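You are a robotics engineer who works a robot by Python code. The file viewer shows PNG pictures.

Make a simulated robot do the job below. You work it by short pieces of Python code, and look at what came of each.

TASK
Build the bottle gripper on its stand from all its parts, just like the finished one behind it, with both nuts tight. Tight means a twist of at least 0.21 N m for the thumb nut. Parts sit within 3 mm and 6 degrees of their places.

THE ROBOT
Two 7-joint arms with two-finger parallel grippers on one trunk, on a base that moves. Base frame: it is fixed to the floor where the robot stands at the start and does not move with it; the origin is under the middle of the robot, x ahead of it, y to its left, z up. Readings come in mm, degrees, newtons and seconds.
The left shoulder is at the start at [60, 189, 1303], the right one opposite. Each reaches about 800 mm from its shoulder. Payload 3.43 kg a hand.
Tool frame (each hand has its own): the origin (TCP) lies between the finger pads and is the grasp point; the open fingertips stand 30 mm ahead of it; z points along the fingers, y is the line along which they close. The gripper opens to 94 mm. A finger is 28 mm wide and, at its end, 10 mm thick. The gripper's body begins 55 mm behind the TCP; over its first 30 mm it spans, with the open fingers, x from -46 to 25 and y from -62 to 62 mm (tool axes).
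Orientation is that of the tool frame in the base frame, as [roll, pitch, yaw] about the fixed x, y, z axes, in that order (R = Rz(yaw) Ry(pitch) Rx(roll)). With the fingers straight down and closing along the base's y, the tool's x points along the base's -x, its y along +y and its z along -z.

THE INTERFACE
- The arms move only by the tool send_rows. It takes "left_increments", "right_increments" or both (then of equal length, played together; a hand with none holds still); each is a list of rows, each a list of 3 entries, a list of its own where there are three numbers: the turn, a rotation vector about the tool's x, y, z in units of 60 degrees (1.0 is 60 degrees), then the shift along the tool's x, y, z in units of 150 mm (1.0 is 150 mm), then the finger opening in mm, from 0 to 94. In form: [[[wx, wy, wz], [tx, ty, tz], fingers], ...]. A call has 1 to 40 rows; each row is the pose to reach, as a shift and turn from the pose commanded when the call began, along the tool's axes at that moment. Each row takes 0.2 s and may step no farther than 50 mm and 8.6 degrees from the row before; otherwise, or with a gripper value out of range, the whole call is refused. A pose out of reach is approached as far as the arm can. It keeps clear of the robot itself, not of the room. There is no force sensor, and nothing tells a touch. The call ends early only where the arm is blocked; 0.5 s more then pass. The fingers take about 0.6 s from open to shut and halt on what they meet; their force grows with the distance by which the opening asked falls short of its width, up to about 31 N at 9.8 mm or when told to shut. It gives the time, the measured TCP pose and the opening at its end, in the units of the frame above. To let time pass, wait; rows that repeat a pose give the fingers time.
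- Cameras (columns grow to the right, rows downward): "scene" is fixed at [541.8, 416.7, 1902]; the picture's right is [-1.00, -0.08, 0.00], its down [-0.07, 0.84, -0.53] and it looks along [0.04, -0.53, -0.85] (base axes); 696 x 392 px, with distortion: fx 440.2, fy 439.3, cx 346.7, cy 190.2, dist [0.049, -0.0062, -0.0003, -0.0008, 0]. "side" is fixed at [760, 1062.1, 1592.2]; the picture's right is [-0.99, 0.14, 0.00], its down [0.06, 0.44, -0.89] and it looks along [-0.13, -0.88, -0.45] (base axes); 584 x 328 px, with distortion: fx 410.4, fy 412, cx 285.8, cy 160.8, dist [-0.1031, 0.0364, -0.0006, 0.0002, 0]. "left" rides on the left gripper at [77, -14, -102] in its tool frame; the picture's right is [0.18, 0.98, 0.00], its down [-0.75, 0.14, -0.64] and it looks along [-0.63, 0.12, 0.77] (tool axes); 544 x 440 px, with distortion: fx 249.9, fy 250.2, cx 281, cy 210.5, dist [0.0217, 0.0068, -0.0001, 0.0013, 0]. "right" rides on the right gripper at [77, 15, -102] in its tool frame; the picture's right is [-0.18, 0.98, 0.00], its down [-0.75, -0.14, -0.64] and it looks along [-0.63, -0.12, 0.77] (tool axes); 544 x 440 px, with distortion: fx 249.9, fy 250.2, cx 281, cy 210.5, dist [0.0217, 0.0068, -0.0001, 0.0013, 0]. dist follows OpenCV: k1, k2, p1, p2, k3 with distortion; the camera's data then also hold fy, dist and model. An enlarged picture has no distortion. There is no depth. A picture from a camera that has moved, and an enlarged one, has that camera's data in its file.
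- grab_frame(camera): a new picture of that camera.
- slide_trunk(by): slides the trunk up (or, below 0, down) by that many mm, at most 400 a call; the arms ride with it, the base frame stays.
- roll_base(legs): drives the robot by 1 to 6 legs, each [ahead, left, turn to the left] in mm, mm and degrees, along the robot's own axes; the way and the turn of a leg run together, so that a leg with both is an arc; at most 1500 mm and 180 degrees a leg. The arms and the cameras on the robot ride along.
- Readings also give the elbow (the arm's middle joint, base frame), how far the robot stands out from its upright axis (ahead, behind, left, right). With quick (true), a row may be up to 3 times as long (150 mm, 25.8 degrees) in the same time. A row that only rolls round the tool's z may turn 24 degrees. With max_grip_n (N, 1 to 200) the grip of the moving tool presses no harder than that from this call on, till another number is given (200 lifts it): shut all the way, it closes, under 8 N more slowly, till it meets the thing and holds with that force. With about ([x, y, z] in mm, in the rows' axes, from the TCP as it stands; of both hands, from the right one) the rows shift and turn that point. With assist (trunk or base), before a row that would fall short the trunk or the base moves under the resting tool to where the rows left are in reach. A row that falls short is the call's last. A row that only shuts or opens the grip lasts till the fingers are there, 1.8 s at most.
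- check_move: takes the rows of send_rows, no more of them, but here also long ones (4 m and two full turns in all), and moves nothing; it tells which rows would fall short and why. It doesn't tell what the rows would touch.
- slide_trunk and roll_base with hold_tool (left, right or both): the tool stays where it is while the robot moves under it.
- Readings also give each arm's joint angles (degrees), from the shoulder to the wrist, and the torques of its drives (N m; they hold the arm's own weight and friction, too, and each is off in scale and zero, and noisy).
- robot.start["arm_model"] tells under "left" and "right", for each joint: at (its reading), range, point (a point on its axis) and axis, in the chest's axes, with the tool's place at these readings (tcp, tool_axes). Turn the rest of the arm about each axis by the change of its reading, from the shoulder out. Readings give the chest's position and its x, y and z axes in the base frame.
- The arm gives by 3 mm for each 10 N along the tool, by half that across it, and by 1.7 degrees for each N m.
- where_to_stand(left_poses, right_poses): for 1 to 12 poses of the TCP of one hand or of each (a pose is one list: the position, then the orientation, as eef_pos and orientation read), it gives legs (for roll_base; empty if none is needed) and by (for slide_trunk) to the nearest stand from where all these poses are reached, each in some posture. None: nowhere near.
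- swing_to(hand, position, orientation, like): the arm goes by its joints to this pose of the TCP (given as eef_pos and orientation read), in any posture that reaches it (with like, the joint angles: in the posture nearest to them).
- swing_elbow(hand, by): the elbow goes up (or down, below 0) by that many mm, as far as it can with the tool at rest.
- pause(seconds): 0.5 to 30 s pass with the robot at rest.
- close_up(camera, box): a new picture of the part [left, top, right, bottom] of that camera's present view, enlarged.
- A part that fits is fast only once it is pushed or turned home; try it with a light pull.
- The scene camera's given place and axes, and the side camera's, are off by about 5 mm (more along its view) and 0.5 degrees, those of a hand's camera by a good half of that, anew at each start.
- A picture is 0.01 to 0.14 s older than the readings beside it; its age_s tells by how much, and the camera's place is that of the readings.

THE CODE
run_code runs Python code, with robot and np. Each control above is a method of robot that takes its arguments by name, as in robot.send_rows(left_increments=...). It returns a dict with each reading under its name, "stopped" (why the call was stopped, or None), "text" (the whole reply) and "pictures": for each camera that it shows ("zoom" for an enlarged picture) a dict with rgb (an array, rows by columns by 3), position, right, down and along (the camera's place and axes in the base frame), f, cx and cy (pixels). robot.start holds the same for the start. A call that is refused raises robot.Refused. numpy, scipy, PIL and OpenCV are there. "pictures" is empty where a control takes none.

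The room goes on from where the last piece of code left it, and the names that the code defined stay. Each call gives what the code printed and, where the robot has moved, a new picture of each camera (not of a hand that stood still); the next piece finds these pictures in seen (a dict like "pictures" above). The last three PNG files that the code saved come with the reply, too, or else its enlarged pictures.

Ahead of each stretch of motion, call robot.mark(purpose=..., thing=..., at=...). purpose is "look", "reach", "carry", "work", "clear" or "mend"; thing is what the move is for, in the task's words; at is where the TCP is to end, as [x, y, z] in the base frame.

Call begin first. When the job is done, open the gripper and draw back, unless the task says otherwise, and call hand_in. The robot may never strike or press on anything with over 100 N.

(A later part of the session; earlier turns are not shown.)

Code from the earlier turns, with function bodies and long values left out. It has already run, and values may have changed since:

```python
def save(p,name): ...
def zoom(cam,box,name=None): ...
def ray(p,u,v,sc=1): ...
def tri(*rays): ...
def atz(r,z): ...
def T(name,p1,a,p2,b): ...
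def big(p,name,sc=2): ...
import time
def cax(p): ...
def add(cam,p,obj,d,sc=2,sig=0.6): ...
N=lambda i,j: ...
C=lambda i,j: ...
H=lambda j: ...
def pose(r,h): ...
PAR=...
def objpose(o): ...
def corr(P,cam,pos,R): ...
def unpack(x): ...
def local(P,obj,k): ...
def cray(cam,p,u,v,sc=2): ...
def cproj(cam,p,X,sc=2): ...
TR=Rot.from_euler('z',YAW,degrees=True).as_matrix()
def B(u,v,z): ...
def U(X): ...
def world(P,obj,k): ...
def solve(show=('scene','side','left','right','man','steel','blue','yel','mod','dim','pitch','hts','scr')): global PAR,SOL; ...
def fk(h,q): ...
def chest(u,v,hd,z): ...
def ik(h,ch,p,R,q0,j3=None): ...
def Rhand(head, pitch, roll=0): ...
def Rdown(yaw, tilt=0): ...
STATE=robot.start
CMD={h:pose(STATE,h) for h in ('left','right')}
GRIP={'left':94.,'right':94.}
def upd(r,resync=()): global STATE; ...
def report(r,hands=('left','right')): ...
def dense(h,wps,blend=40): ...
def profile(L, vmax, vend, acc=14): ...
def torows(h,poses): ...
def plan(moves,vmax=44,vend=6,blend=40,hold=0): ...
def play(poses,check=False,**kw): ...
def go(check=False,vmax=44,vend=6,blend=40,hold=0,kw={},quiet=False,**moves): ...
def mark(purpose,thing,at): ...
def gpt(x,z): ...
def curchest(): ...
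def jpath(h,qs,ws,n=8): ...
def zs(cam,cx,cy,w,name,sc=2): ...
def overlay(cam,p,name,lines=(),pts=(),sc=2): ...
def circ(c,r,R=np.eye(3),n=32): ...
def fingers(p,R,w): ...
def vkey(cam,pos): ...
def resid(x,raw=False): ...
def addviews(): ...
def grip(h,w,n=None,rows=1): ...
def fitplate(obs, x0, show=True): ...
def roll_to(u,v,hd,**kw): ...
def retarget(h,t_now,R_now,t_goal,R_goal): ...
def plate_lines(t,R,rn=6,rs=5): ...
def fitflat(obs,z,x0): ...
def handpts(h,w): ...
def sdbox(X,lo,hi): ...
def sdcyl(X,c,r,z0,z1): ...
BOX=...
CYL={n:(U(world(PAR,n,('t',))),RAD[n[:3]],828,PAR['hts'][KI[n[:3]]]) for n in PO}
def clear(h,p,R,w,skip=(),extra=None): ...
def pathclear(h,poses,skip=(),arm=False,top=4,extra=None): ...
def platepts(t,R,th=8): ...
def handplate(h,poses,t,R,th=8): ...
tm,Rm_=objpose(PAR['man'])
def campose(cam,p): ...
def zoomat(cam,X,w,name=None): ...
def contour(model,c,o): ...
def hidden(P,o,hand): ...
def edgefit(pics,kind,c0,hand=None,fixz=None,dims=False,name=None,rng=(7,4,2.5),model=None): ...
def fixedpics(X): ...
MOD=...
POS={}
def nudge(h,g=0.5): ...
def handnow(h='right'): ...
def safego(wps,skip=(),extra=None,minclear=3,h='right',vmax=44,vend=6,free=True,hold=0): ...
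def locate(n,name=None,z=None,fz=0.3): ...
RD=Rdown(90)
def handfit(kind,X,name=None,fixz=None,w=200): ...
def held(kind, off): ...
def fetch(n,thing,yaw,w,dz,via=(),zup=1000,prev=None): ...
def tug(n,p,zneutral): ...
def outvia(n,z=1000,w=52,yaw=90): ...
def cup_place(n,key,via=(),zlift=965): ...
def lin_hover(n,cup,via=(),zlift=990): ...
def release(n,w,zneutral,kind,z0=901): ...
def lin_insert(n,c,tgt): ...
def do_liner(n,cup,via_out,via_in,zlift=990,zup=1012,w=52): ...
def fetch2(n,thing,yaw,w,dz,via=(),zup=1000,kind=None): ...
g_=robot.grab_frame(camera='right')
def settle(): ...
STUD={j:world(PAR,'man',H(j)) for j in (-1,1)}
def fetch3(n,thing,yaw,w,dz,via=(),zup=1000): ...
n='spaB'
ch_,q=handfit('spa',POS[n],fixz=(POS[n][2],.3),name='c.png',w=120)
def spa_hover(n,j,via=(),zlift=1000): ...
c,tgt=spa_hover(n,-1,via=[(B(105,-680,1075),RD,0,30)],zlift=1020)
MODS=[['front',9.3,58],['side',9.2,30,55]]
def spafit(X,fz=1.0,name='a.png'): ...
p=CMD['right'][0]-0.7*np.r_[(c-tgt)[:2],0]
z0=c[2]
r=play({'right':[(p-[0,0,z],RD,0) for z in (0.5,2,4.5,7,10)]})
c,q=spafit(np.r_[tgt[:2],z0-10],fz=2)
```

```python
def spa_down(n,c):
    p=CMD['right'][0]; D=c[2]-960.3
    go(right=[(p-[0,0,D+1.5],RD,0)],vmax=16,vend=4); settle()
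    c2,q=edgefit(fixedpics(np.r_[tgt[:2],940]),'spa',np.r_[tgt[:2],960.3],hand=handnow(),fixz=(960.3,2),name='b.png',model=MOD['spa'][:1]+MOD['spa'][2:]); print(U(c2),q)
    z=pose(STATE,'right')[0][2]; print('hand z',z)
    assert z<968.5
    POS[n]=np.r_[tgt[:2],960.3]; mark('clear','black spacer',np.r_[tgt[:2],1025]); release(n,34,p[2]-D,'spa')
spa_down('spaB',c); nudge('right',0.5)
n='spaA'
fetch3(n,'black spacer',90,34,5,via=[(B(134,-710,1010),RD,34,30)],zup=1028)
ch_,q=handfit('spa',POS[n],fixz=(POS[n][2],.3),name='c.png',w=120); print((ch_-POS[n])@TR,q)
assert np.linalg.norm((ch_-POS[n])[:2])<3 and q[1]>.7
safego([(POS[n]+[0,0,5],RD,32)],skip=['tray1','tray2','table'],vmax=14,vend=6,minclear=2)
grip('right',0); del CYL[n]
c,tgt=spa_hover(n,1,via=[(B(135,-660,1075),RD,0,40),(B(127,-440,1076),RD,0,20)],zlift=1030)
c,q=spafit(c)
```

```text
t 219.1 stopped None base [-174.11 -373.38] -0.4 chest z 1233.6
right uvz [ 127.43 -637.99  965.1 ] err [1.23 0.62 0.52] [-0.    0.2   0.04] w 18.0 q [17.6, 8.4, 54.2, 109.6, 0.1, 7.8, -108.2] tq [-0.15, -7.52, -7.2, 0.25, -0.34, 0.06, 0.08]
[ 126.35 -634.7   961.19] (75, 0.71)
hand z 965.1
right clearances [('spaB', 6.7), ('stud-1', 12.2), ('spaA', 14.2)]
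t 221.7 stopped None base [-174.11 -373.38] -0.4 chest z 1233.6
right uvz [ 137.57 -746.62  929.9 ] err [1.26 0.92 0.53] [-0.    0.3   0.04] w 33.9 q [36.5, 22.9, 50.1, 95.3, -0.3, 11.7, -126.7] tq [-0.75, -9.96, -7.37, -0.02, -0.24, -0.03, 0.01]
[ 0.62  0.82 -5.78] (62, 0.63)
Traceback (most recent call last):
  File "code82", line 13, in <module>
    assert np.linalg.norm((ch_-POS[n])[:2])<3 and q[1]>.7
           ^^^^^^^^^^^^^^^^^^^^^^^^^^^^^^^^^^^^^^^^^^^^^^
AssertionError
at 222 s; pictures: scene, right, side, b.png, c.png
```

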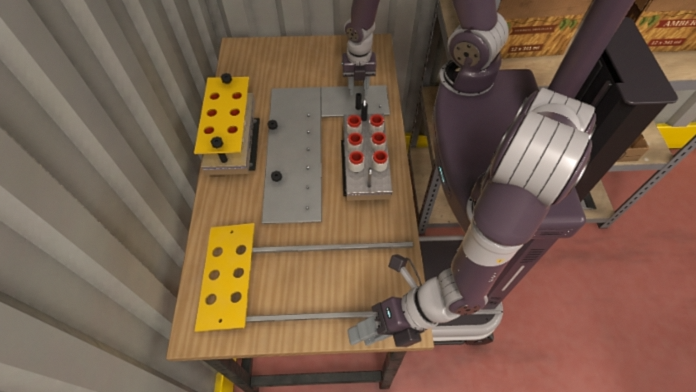

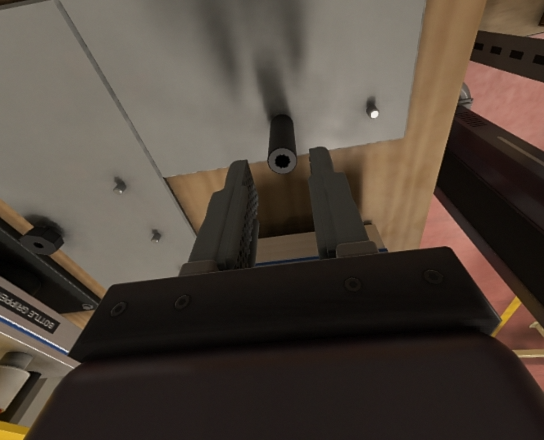

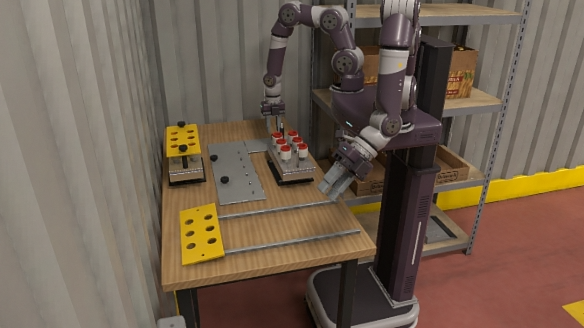

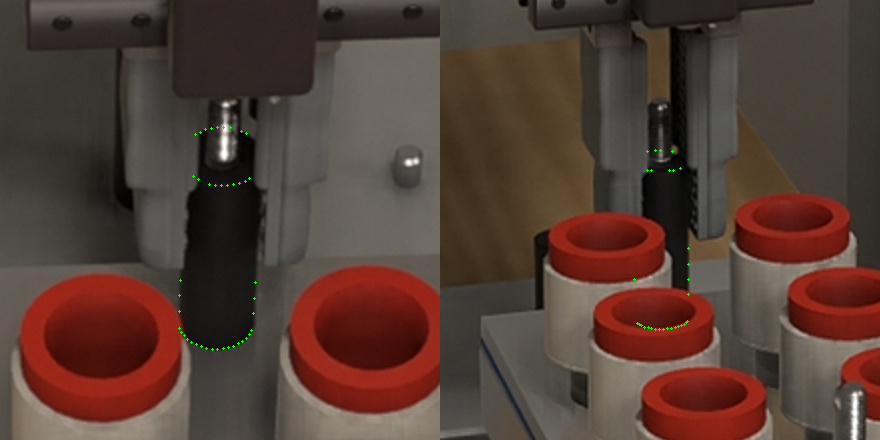

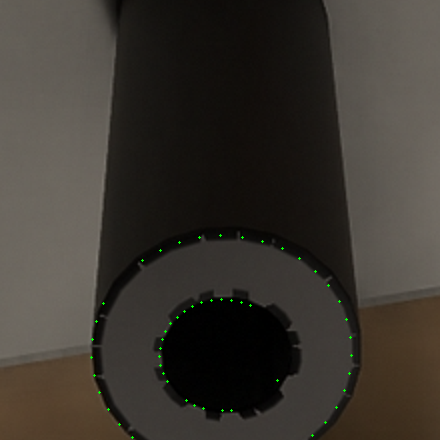

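```python
safego([(POS[n]+[0,0,5],RD,32)],skip=['tray1','tray2','table'],vmax=14,vend=6,minclear=2)
grip('right',0); del CYL[n]
c,tgt=spa_hover(n,1,via=[(B(135,-665,1078),RD,0,40),(B(127,-440,1076),RD,0,20)],zlift=1045)
c,q=spafit(c)
```

```text
right clearances [('spaA', 6.0), ('spaB', 55.6), ('stud-1', 60.3)]
t 223.0 stopped None base [-174.11 -373.38] -0.4 chest z 1233.6
right uvz [ 138.2 -748.2  891.5] err [ 1.88 -0.66 -0.87] [0.1  0.   0.24] w 32.0 q [36.7, 29.7, 51.8, 90.6, 1.3, 7.8, -128.4] tq [-0.5, -10.55, -7.31, 0.53, -0.14, -0.05, -0.05]
width 18.3 t 223.5 [-0.46, -9.92, -7.45, -0.14, -0.15, -0.04, -0.06]
right clearances [('stud1', 7.0), ('stud-1', 30.4), ('linA', 44.0)]
t 227.2 stopped None base [-174.11 -373.38] -0.4 chest z 1241.3
right uvz [ 123.98 -399.99 1049.  ] err [-2.32  0.62 -1.3 ] [ 0.   -0.    0.24] w 18.3 q [-34.2, 3.6, 40.7, 112.2, 0.1, 23.4, -56.3] tq [-0.37, -7.5, -8.02, -1.24, -0.17, 0.09, -0.03]
spaA [ 124.63 -400.57 1044.54] shift [ 0.64 -0.58  0.54] (126, 0.74)
offset [-1.68  0.04 62.54]
[ 124.63 -400.63 1044.36] offset [-1.68 -0.02 62.36] (64, 0.94)
at 227 s; pictures: scene, right, side, a.png
```

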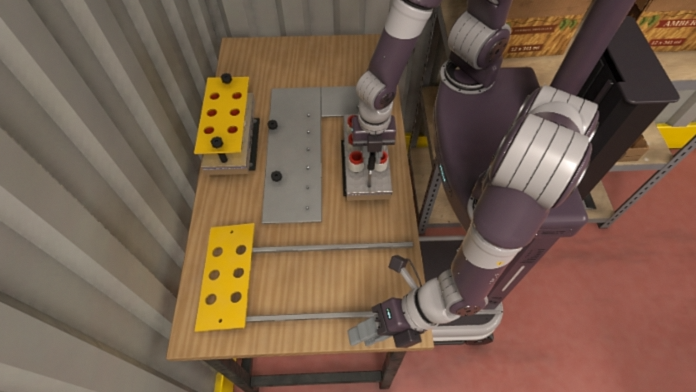

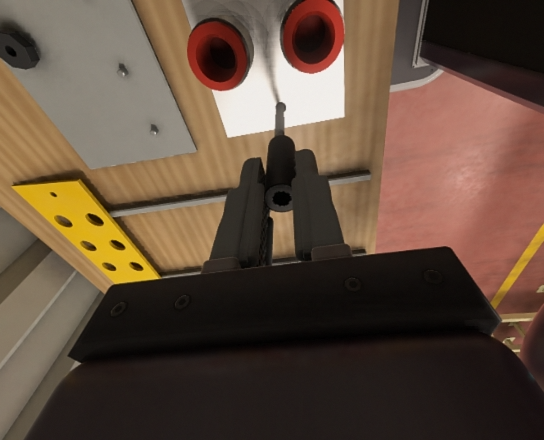

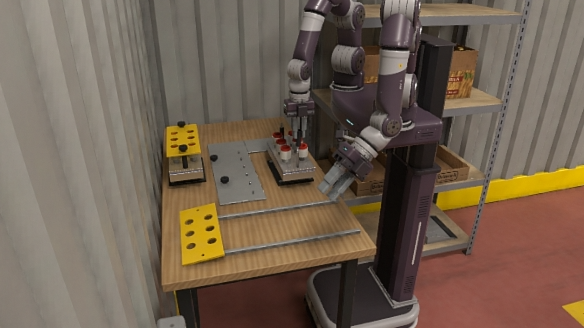

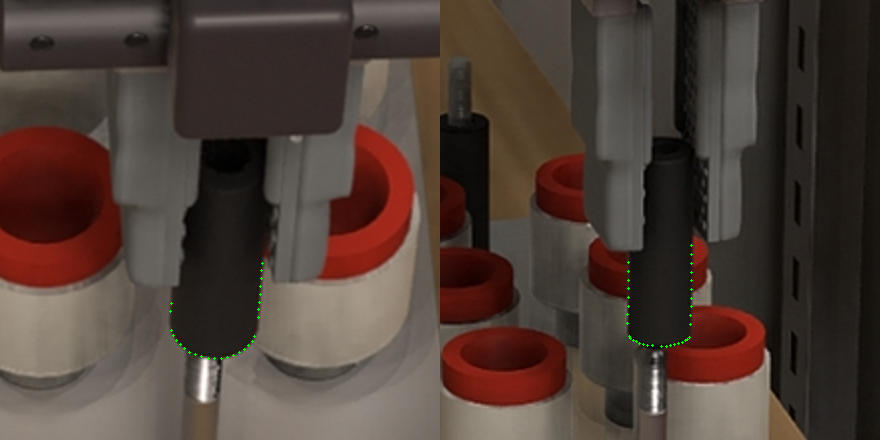

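```python
p=CMD['right'][0]-0.75*np.r_[(c-tgt)[:2],0]; z0=c[2]
r=play({'right':[(p-[0,0,z],RD,0) for z in (0.5,2,4.5,7,11)]}); report(r,['right']); settle()
c,q=spafit(np.r_[tgt[:2],z0-11],fz=2)
assert c[2]<1036.5 and np.linalg.norm((c-tgt)[:2])<1.2
spa_down('spaA',c); nudge('right',0.5)
Sy=zs('scene',235,278,200,'c.png')
```

```text
t 228.6 stopped None base [-174.11 -373.38] -0.4 chest z 1241.3
right uvz [ 126.48 -401.08 1039.4 ] err [ 0.07 -0.79  0.75] [-0.    0.1   0.24] w 18.3 q [-34.0, 5.3, 41.6, 111.3, 0.1, 21.7, -56.5] tq [-0.35, -7.56, -7.59, -1.07, -0.22, -0.02, 0.02]
[ 126.41 -400.61 1033.45] offset [ 0.11  0.   51.46] (63, 0.98)
t 230.3 stopped None base [-174.1  -373.28] -0.4 chest z 1241.3
right uvz [ 124.47 -400.14  965.7 ] err [-1.93  0.14  1.7 ] [ 0.   -0.    0.24] w 18.2 q [-34.1, 16.5, 48.0, 105.0, 0.1, 10.3, -56.5] tq [-0.69, -8.31, -7.19, -0.3, -0.12, -0.06, -0.02]
[ 126.3  -400.23  960.8 ] (84, 0.86)
hand z 965.7
at 231 s; pictures: scene, right, side, a.png, b.png, c.png
```

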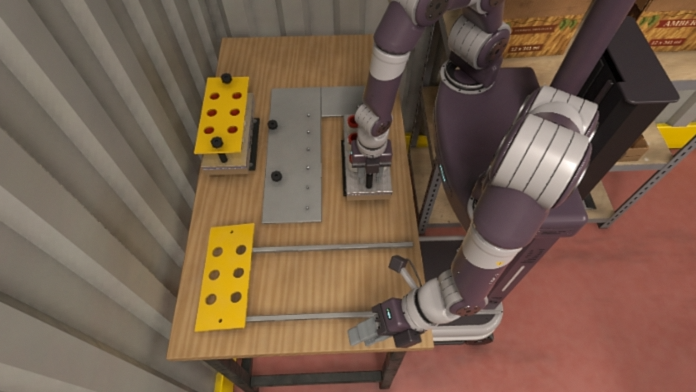

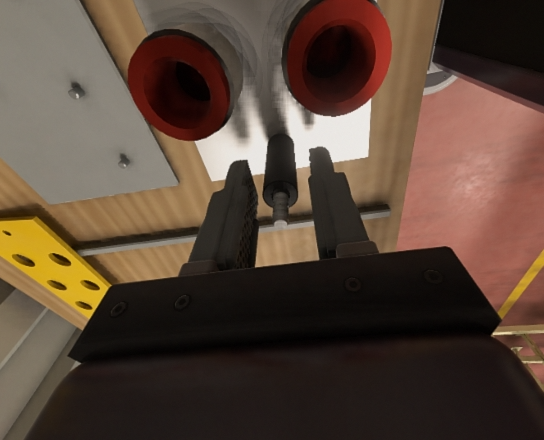

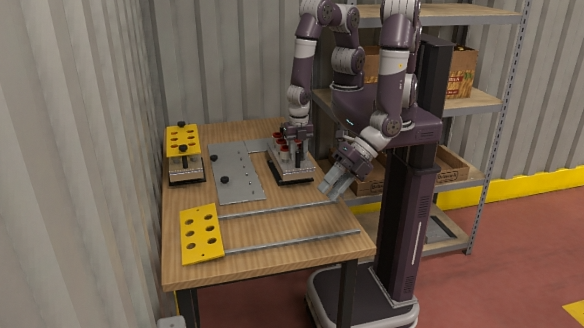

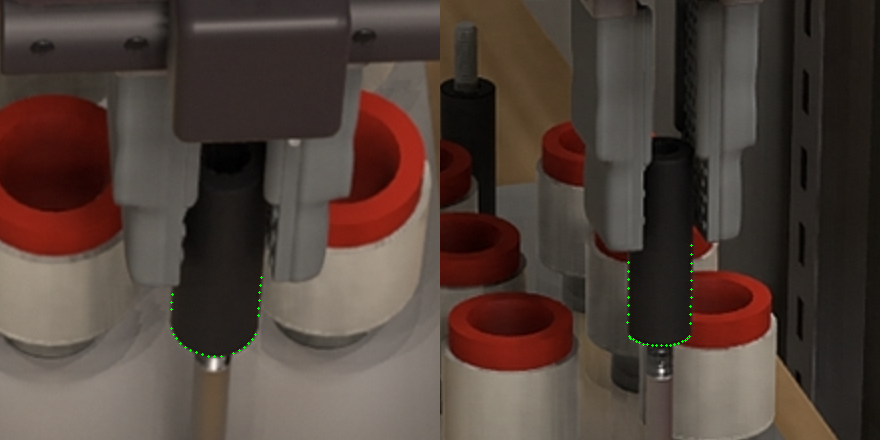

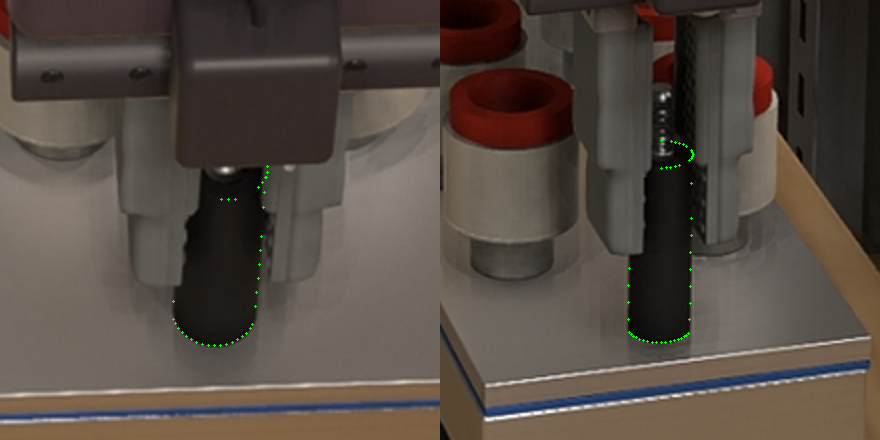

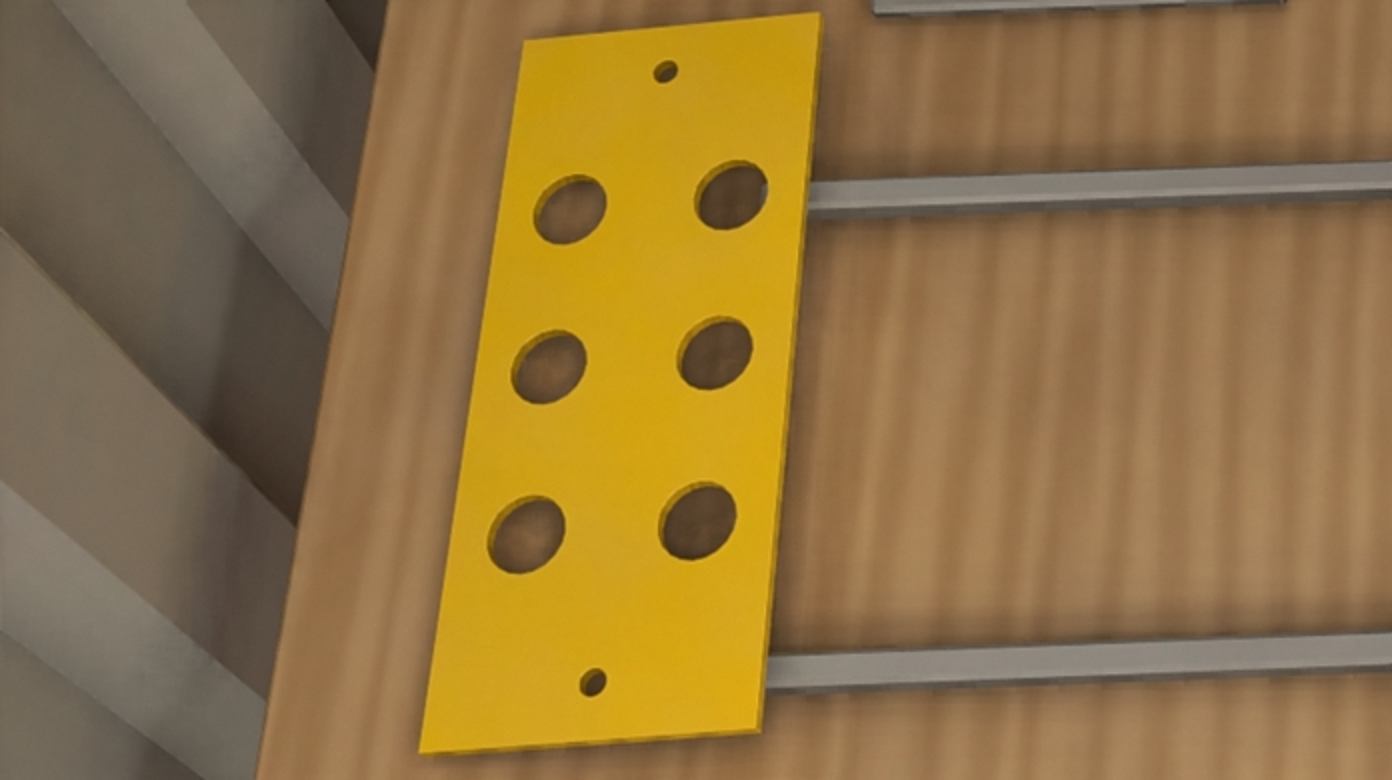

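```python
tY,RY=objpose(PAR['yel']); print(U(tY),PAR['yel'][3:], [U(tY+RY@np.array([x,0,0])) for x in (-59.5,-43.5,59.5)])
BOX['rail1']=((16,-86,820),(458,-73,833)); BOX['rail2']=((16,-267,820),(458,-254,833))
for h in ('left',): CMD[h]=pose(STATE,h)
Rp=Rdown(0,30); cpt=tY+RY@np.array([-44,0,0]); tipoff=Rp@np.array([14,0,30]); tipoff[2]+=1
ppy=cpt-tipoff; print(U(ppy))
pr=CMD['right'][0]
mv=dict(left=[(B(370,-150,960),Rhand(0,57,255),50,70),(ppy+[0,0,10],Rp,53)],
        right=[(np.r_[pr[:2],1040],RD,34,25),(B(340,-640,1060),RD,50)])
pl=plan(mv,vend=5); pathclear('left',pl['left']); pathclear('right',pl['right'])
q=np.array(STATE['left_joint angles'])
for p,R,w in pl['left'][::3]: q,e,J=ik('left',curchest(),p,R,q); print(q,round(e,1))
r=play(pl,check=True)
if 'every row' in r['text']:
    mark('reach','yellow plate',ppy); r=play(pl); report(r); settle()
    Sy=zs('scene',250,270,200,'a.png'); Ly=zs('left',280,160,400,'b.png'); Dm2=zoomat('side',tm+[0,0,50],97,'c.png')
```

```text
[ 496.86 -194.22  835.21] [6.35 0.19 7.18] [array([ 437.83, -194.1 ,  842.65]), array([ 453.7 , -194.13,  840.65]), array([ 555.89, -194.33,  827.78])]
[ 450.33 -194.13  872.69]
left clearances [('rail2', 28.9), ('table', 29.8), ('rail1', 71.3), ('tray1', 115.1)]
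right clearances [('spaA', 6.4), ('stud1', 11.9), ('cupB', 21.3), ('cupA', 21.5)]
[ 53.57   5.29  44.66 123.21 -49.9  -40.3   95.52] 0.0
[ 38.21  11.5   44.91 118.62 -36.46 -38.71  75.43] 0.0
[ 22.79  18.93  44.98 108.47 -25.42 -32.38  55.72] 0.0
[ 10.7   27.21  44.93  93.63 -16.94 -21.5   35.75] 0.0
[ 2.09 41.8  44.72 69.53 -7.02 -7.81 14.22] 0.0
[ -1.14  55.03  44.77  47.39 -16.02   2.86  17.88] 0.0
17 rows: every row is in reach
t 235.5 stopped None base [-174.11 -373.38] -0.4 chest z 1229.5
left uvz [ 449.31 -194.18  880.6 ] err [-1.02 -0.05 -2.09] [ 0.17 -0.    0.04] w 53.0 q [-1.1, 50.5, 53.5, 39.7, -8.0, 6.2, 9.1] tq [-0.14, -15.35, -9.28, -4.41, -0.01, -0.52, -0.09]
right uvz [ 339.52 -642.08 1060.8 ] err [-0.48 -2.08  0.8 ] [0.2  0.   0.24] w 50.3 q [10.0, 33.2, 21.0, 78.8, 0.4, 46.8, -100.7] tq [-0.9, -12.52, -9.92, -2.92, -0.17, 0.1, 0.01]
at 236 s; pictures: scene, right, left, side, a.png, b.png, c.png
```

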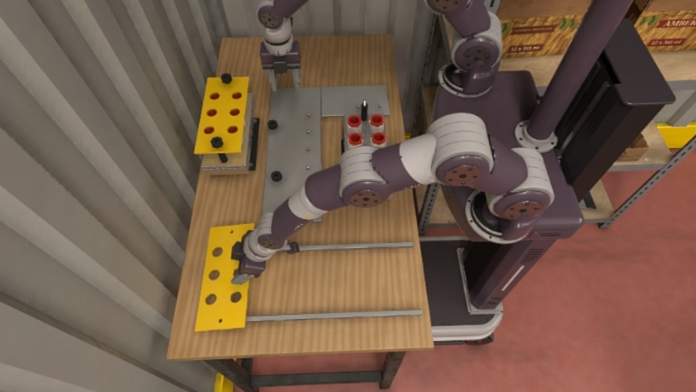

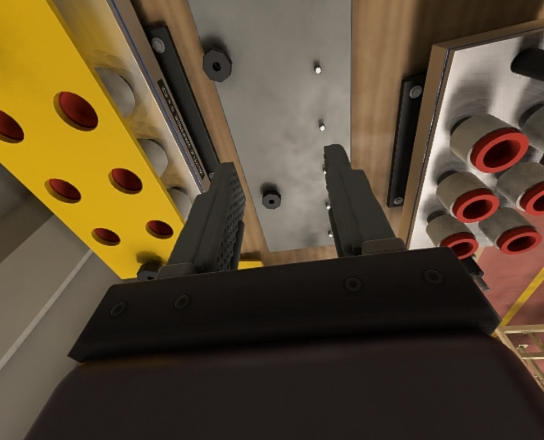

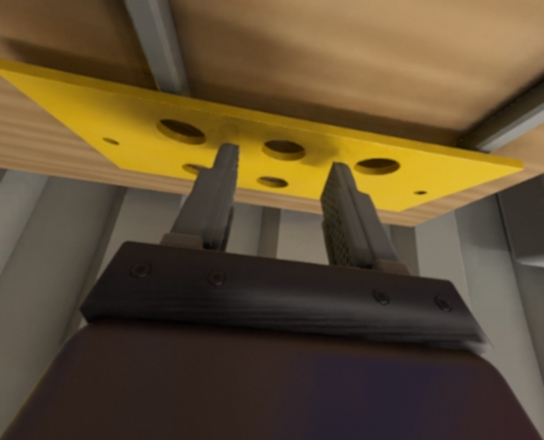

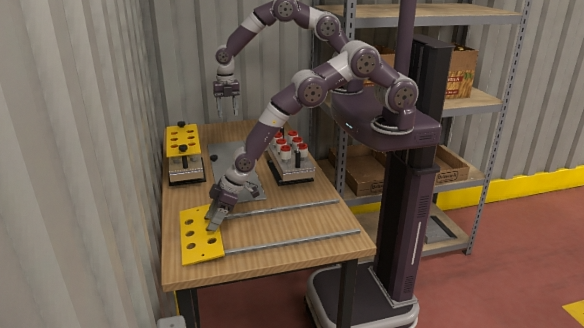

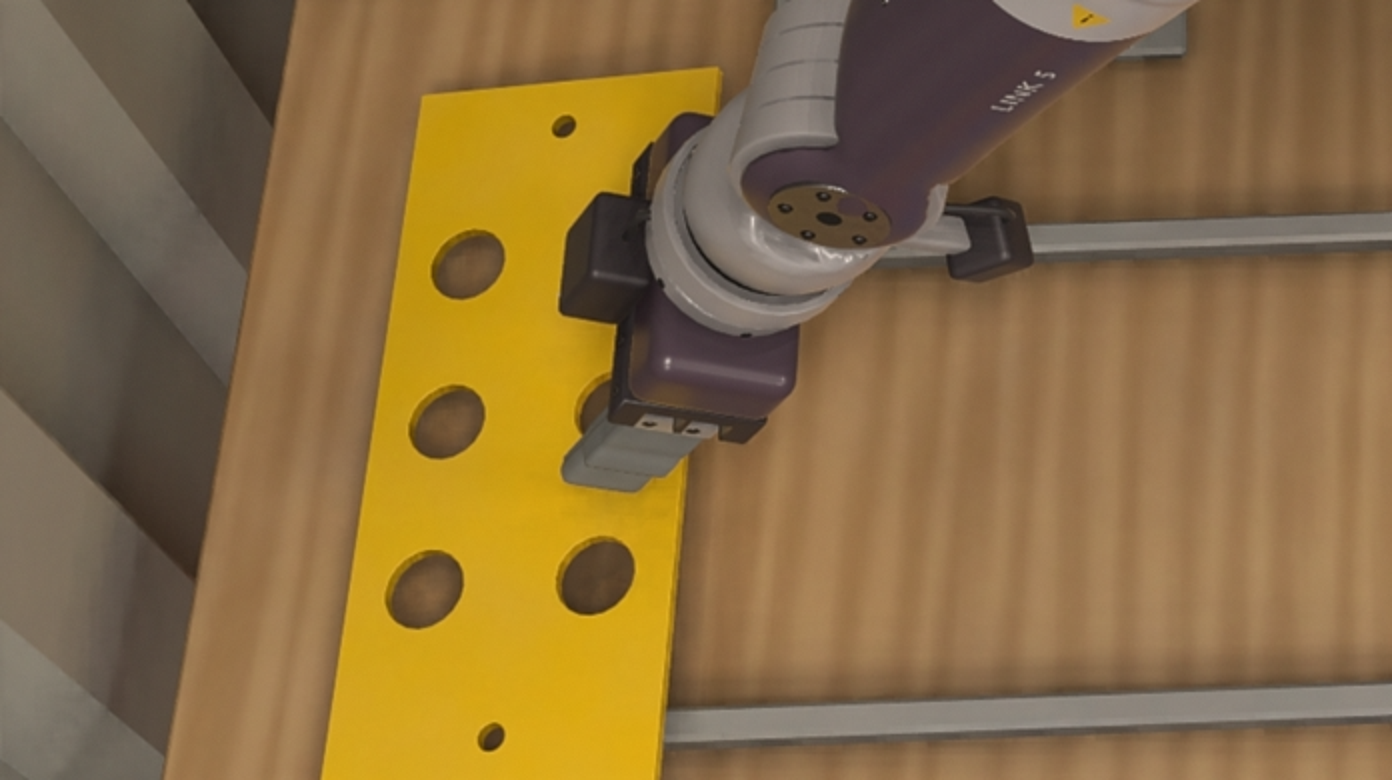

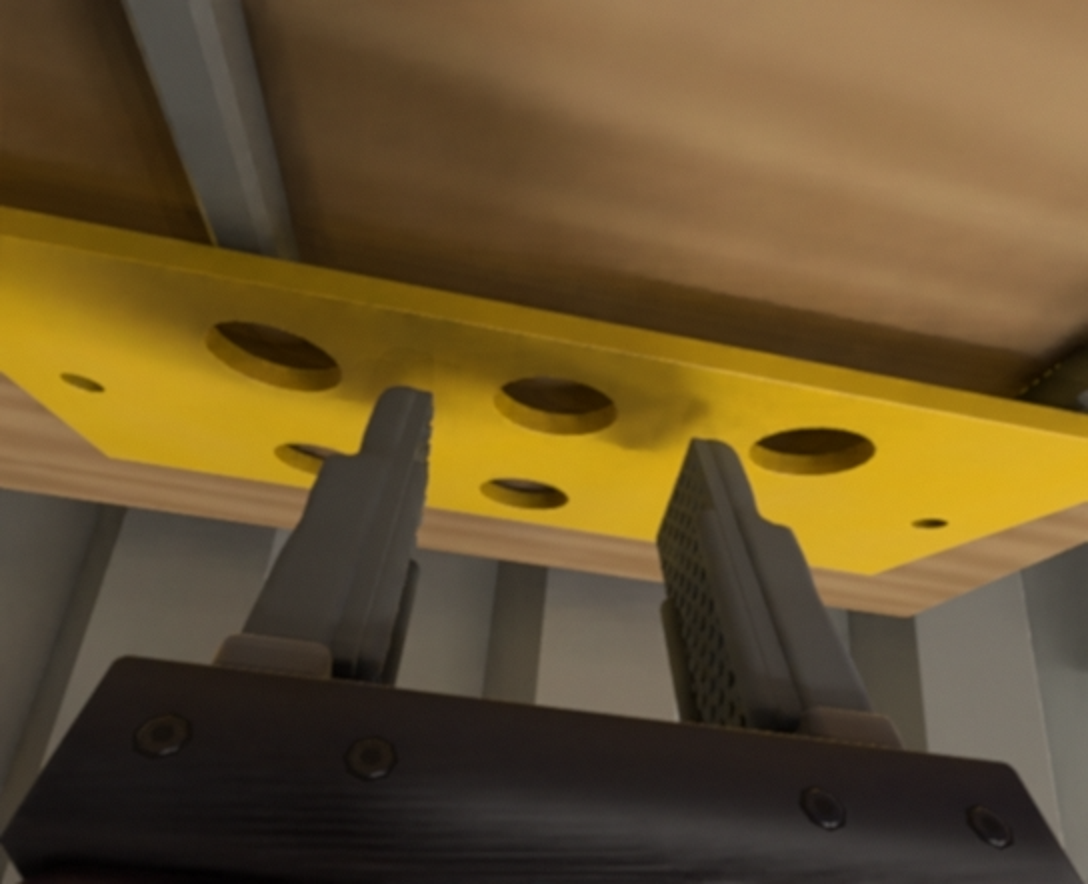

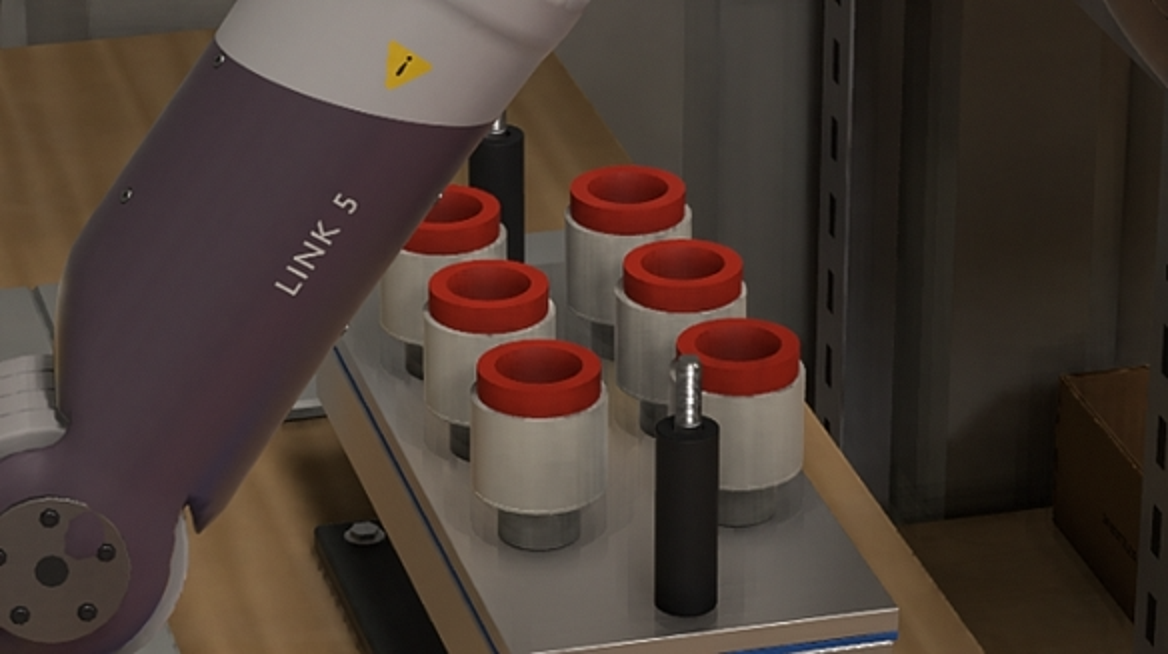

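```python
nudge('left',0.4)
p,R=CMD['left']; pd=np.r_[ppy[:2],ppy[2]-5.5]
mark('work','yellow plate',B(115,-112,868))
go(left=[(pd,R,53)],vmax=6,vend=4)
go(left=[(pd+TR@[-90,0,-0.5],R,53)],vmax=14,vend=8); settle()
Sy=zs('scene',262,270,200,'a.png'); Dy=zs('side',235,228,130,'b.png')
```

```text
t 236.4 stopped None base [-174.11 -373.38] -0.3 chest z 1230.2
left uvz [ 449.7  -195.13  873.1 ] err [-0.63 -1.    5.91] [ 0.1  -0.4  -0.18] w 53.0 q [-1.1, 53.1, 52.8, 37.9, -8.8, 5.8, 9.9] tq [-0.65, -9.86, -5.04, -1.74, 0.05, 0.33, -0.07]
t 238.2 stopped None base [-174.11 -373.38] -0.4 chest z 1228.4
left uvz [ 363.14 -195.2   872.5 ] err [ 2.81 -1.06  5.81] [-0.07 -0.8   0.22] w 53.0 q [-1.5, 28.1, 93.5, 25.2, -22.3, 2.6, 24.0] tq [-1.23, -4.93, -1.01, 1.33, 0.04, 1.25, -0.03]
at 238 s; pictures: scene, left, side, a.png, b.png
```

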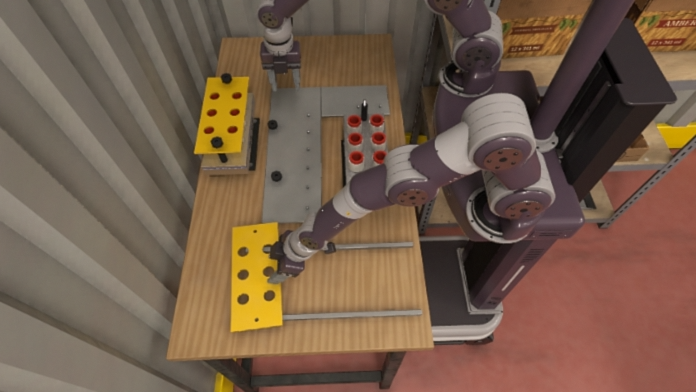

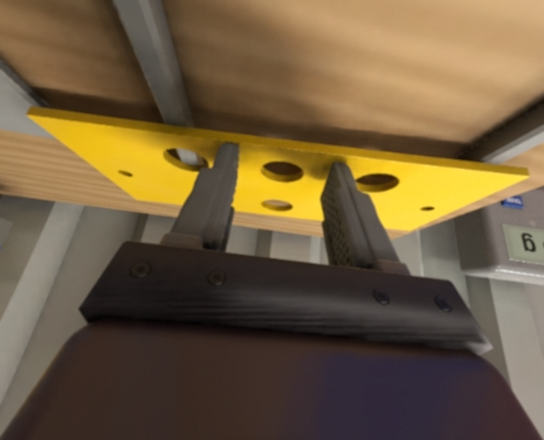

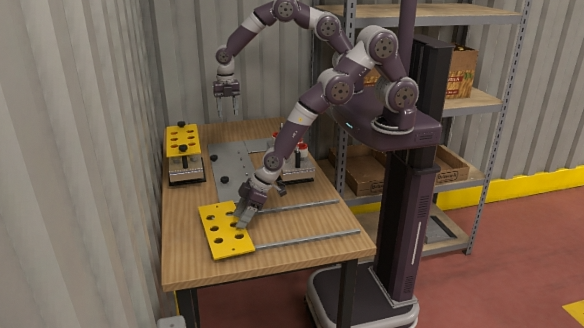

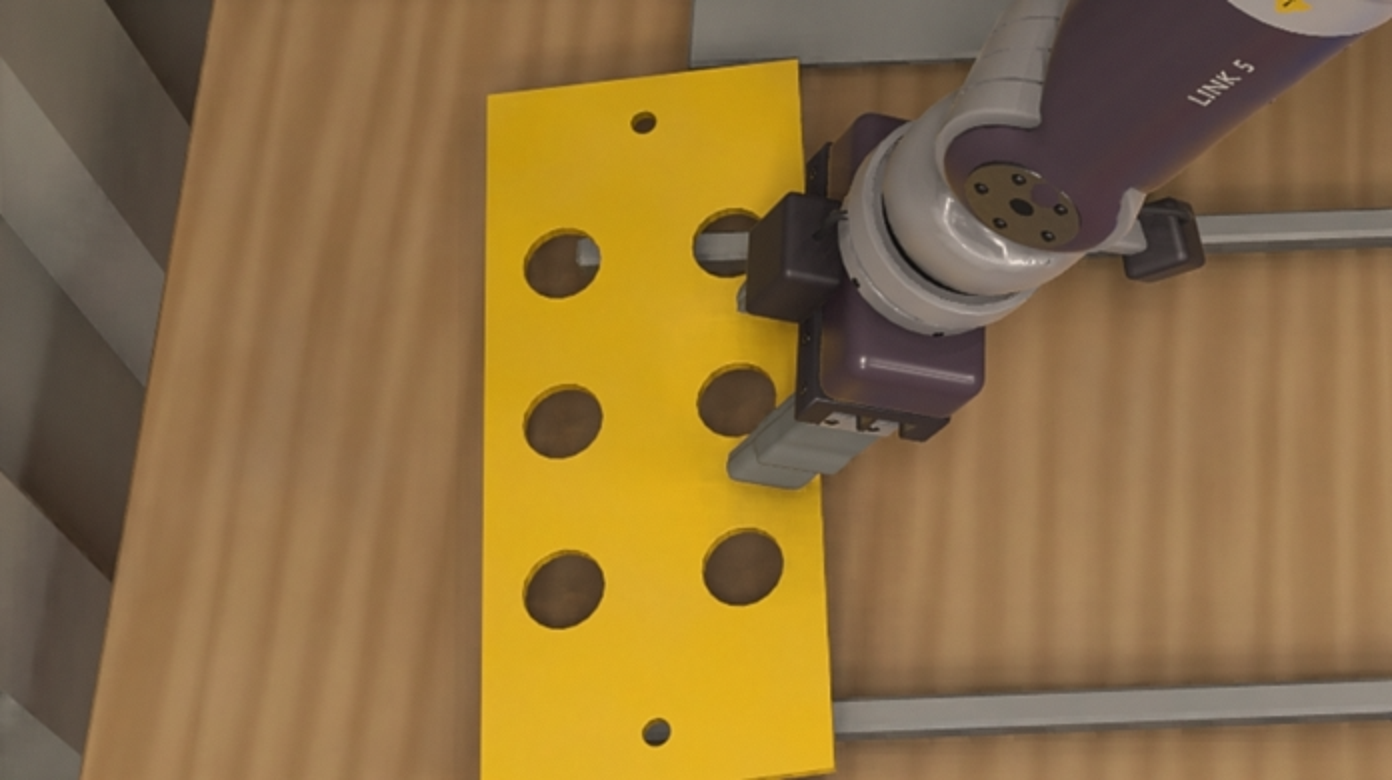

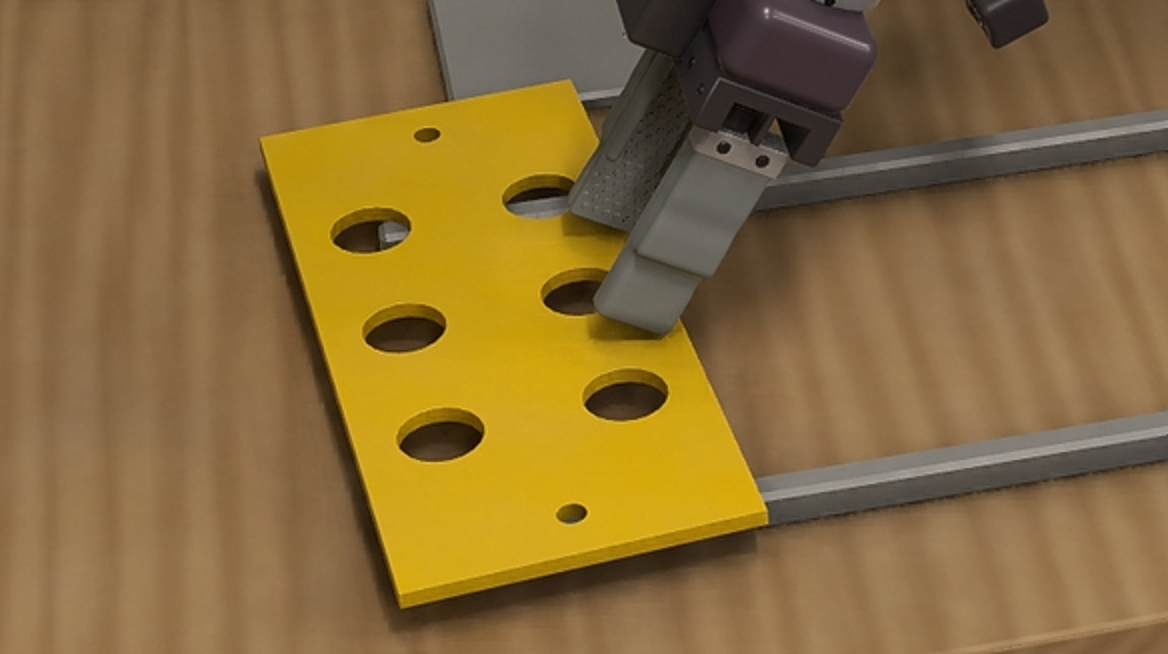

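```python
o=[('scene',Sy,{C(1,-1):(487,96),C(-1,-1):(797,59),H(-1):(643,122),H(1):(656,732),N(1,-1):(562,262),N(1,0):(563,421),N(1,1):(564,589),N(-1,1):(743,566),N(-1,0):(737,399)}),
   ('side',Dy,{C(1,-1):(260,138),C(-1,-1):(569,79),C(-1,1):(767,512),C(1,1):(398,595),H(-1):(426,134),H(1):(570,513),N(1,-1):(371,230),N(1,0):(404,327),N(1,1):(441,434),N(-1,1):(625,394)})]
xy=fitplate(o,PAR['yel']); tY,RY=objpose(xy)
p,R=CMD['left']; print('finger rel. plate',(pose(STATE,'left')[0]+R@np.array([14,0,30])-tY)@RY)
Rp=Rdown(2,18); tipoff=Rp@np.array([14,0,30]); tipoff[2]+=0.8
pp2=tY+RY@np.array([6,0,0])-tipoff; print(U(pp2))
go(left=[(p+[0,0,16],R,53,6),(pp2+[0,0,10],Rp,53,6),(pp2-[0,0,6],Rp,53)],vmax=18,vend=4)
p=CMD['left'][0]; dU=160-U(tY)[0]
mv=dict(left=[(p+TR@[dU*0.6,12,0],Rdown(1,16),53,60),(p+TR@[dU+5,45,0],Rdown(0,14),53)])
pl=plan(mv,vmax=20,vend=8); r=play(pl,check=True)
if 'every row' in r['text']:
    r=play(pl); report(r,['left']); settle()
    Sy=zs('scene',360,290,220,'a.png'); Dy=zs('side',315,222,130,'b.png')
```

```text
plate uvz [ 421.88 -190.71  841.03] yaw 5.31 tilts [-0.04 -0.02] rms px 0.7
finger rel. plate [-56.04   0.74  -1.49]
[ 431.9  -190.01  873.09]
t 240.3 stopped None base [-174.1  -373.28] -0.3 chest z 1232.5
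left uvz [ 432.8 -190.6  872.1] err [ 0.9  -0.59  5.01] [-0.01  0.2   0.24] w 53.0 q [-0.9, 57.1, 42.0, 42.4, -2.9, 20.7, 6.0] tq [-1.22, -11.3, -5.85, -2.26, 0.14, -0.34, -0.05]
15 rows: every row is in reach
t 243.7 stopped None base [-174.11 -373.38] -0.4 chest z 1235.5
left uvz [ 177.07 -146.25  872.8 ] err [ 2.05 -1.24  5.71] [ 0.   -0.5   0.24] w 52.7 q [9.2, 11.6, 84.8, 79.4, -12.3, -10.4, 3.8] tq [0.44, -3.13, -2.06, 1.0, 0.05, 1.04, -0.02]
at 244 s; pictures: scene, left, side, a.png, b.png
```

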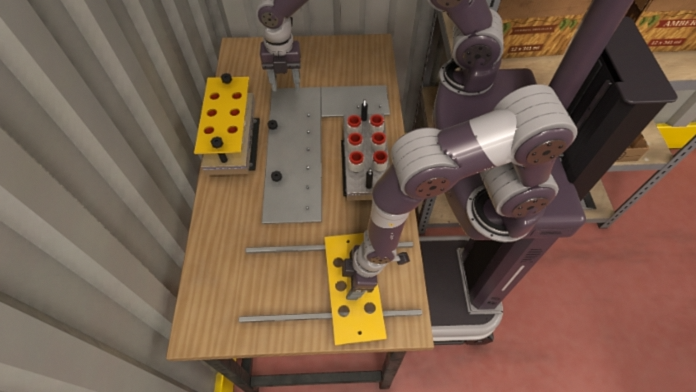

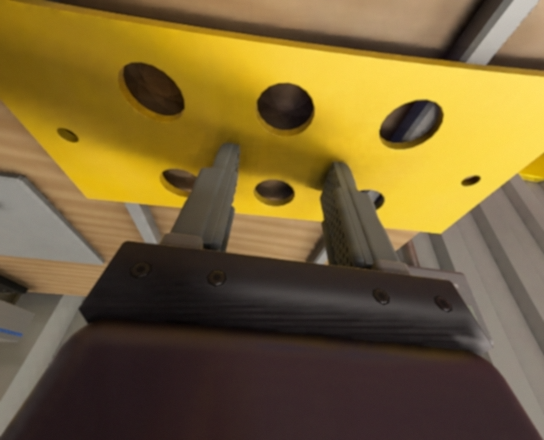

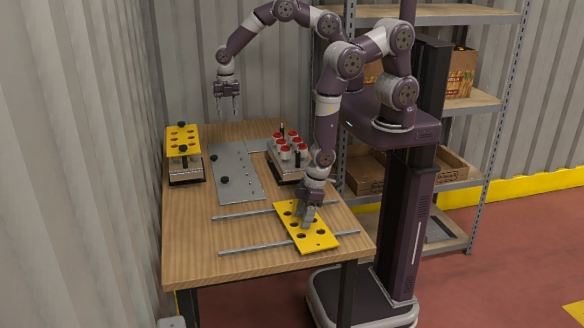

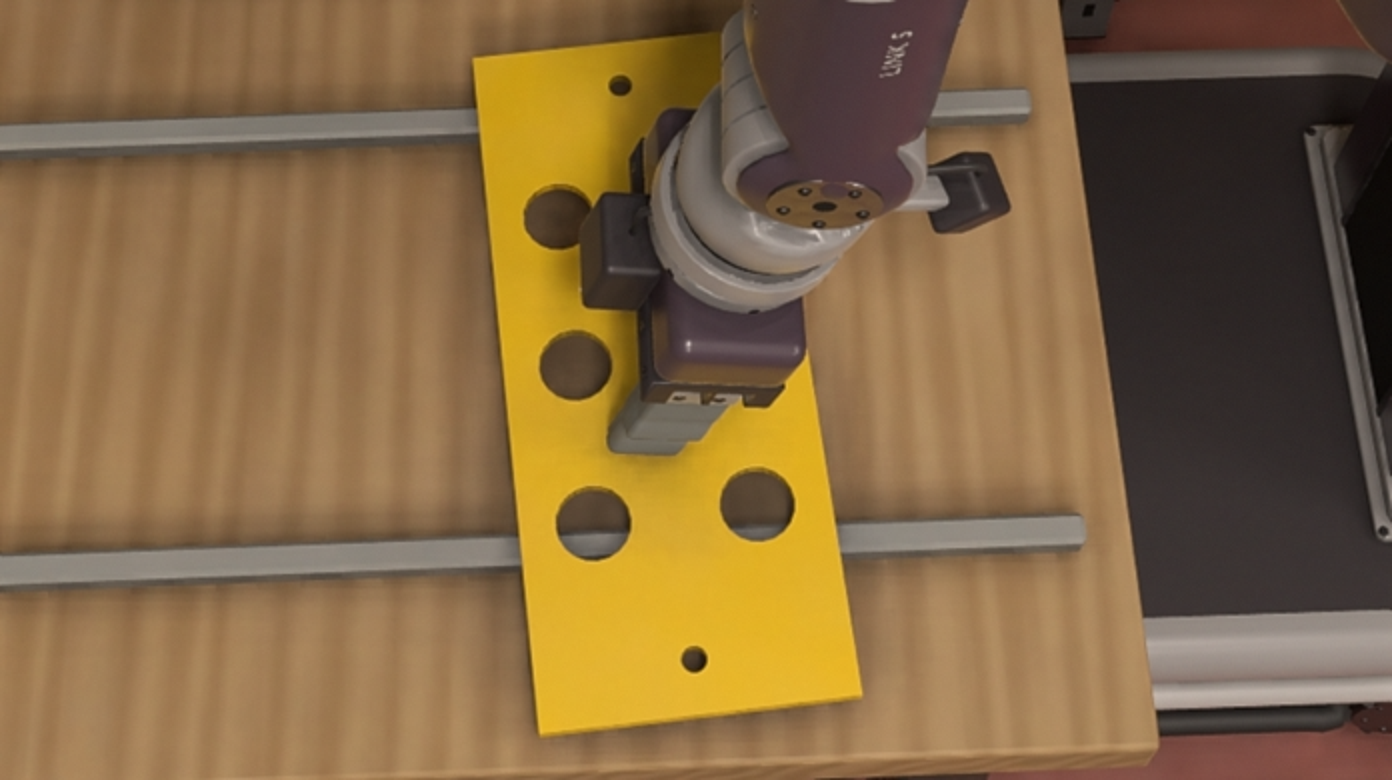

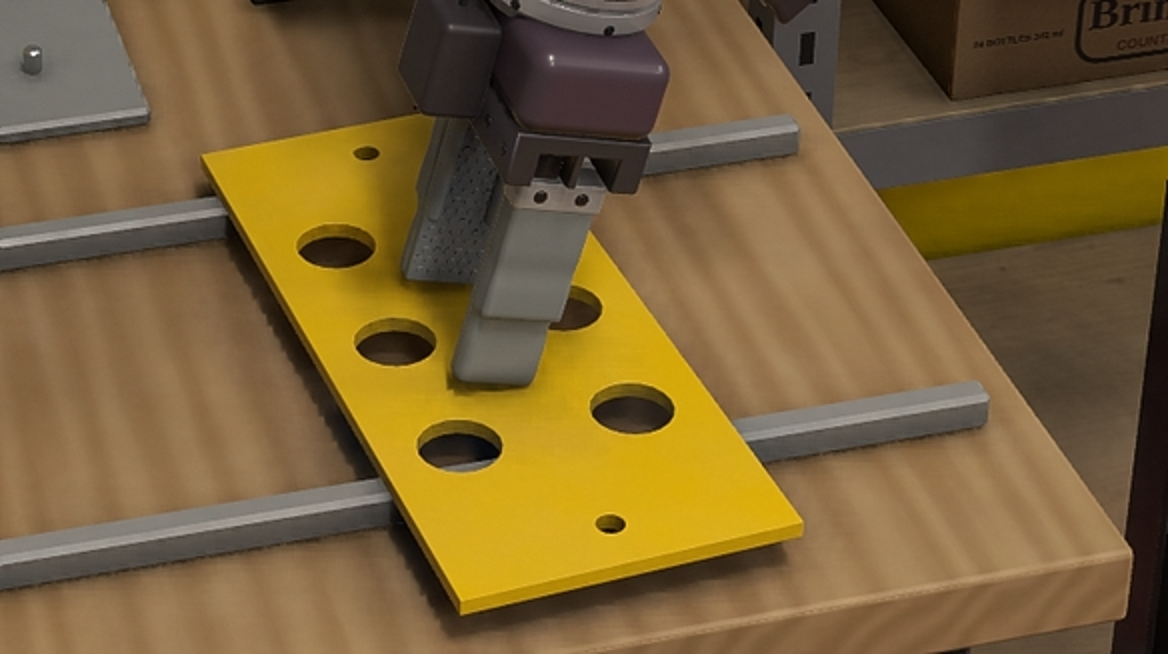

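```python
from PIL import Image
for c in ('scene','side','left'):
    g=robot.grab_frame(camera=c)['pictures'][c]
    im=Image.fromarray(g['rgb']); im.resize((im.width*2,im.height*2),Image.LANCZOS).save(f'now_{c}.png')
```

```text
at 244 s; pictures: now_scene.png, now_side.png, now_left.png
```

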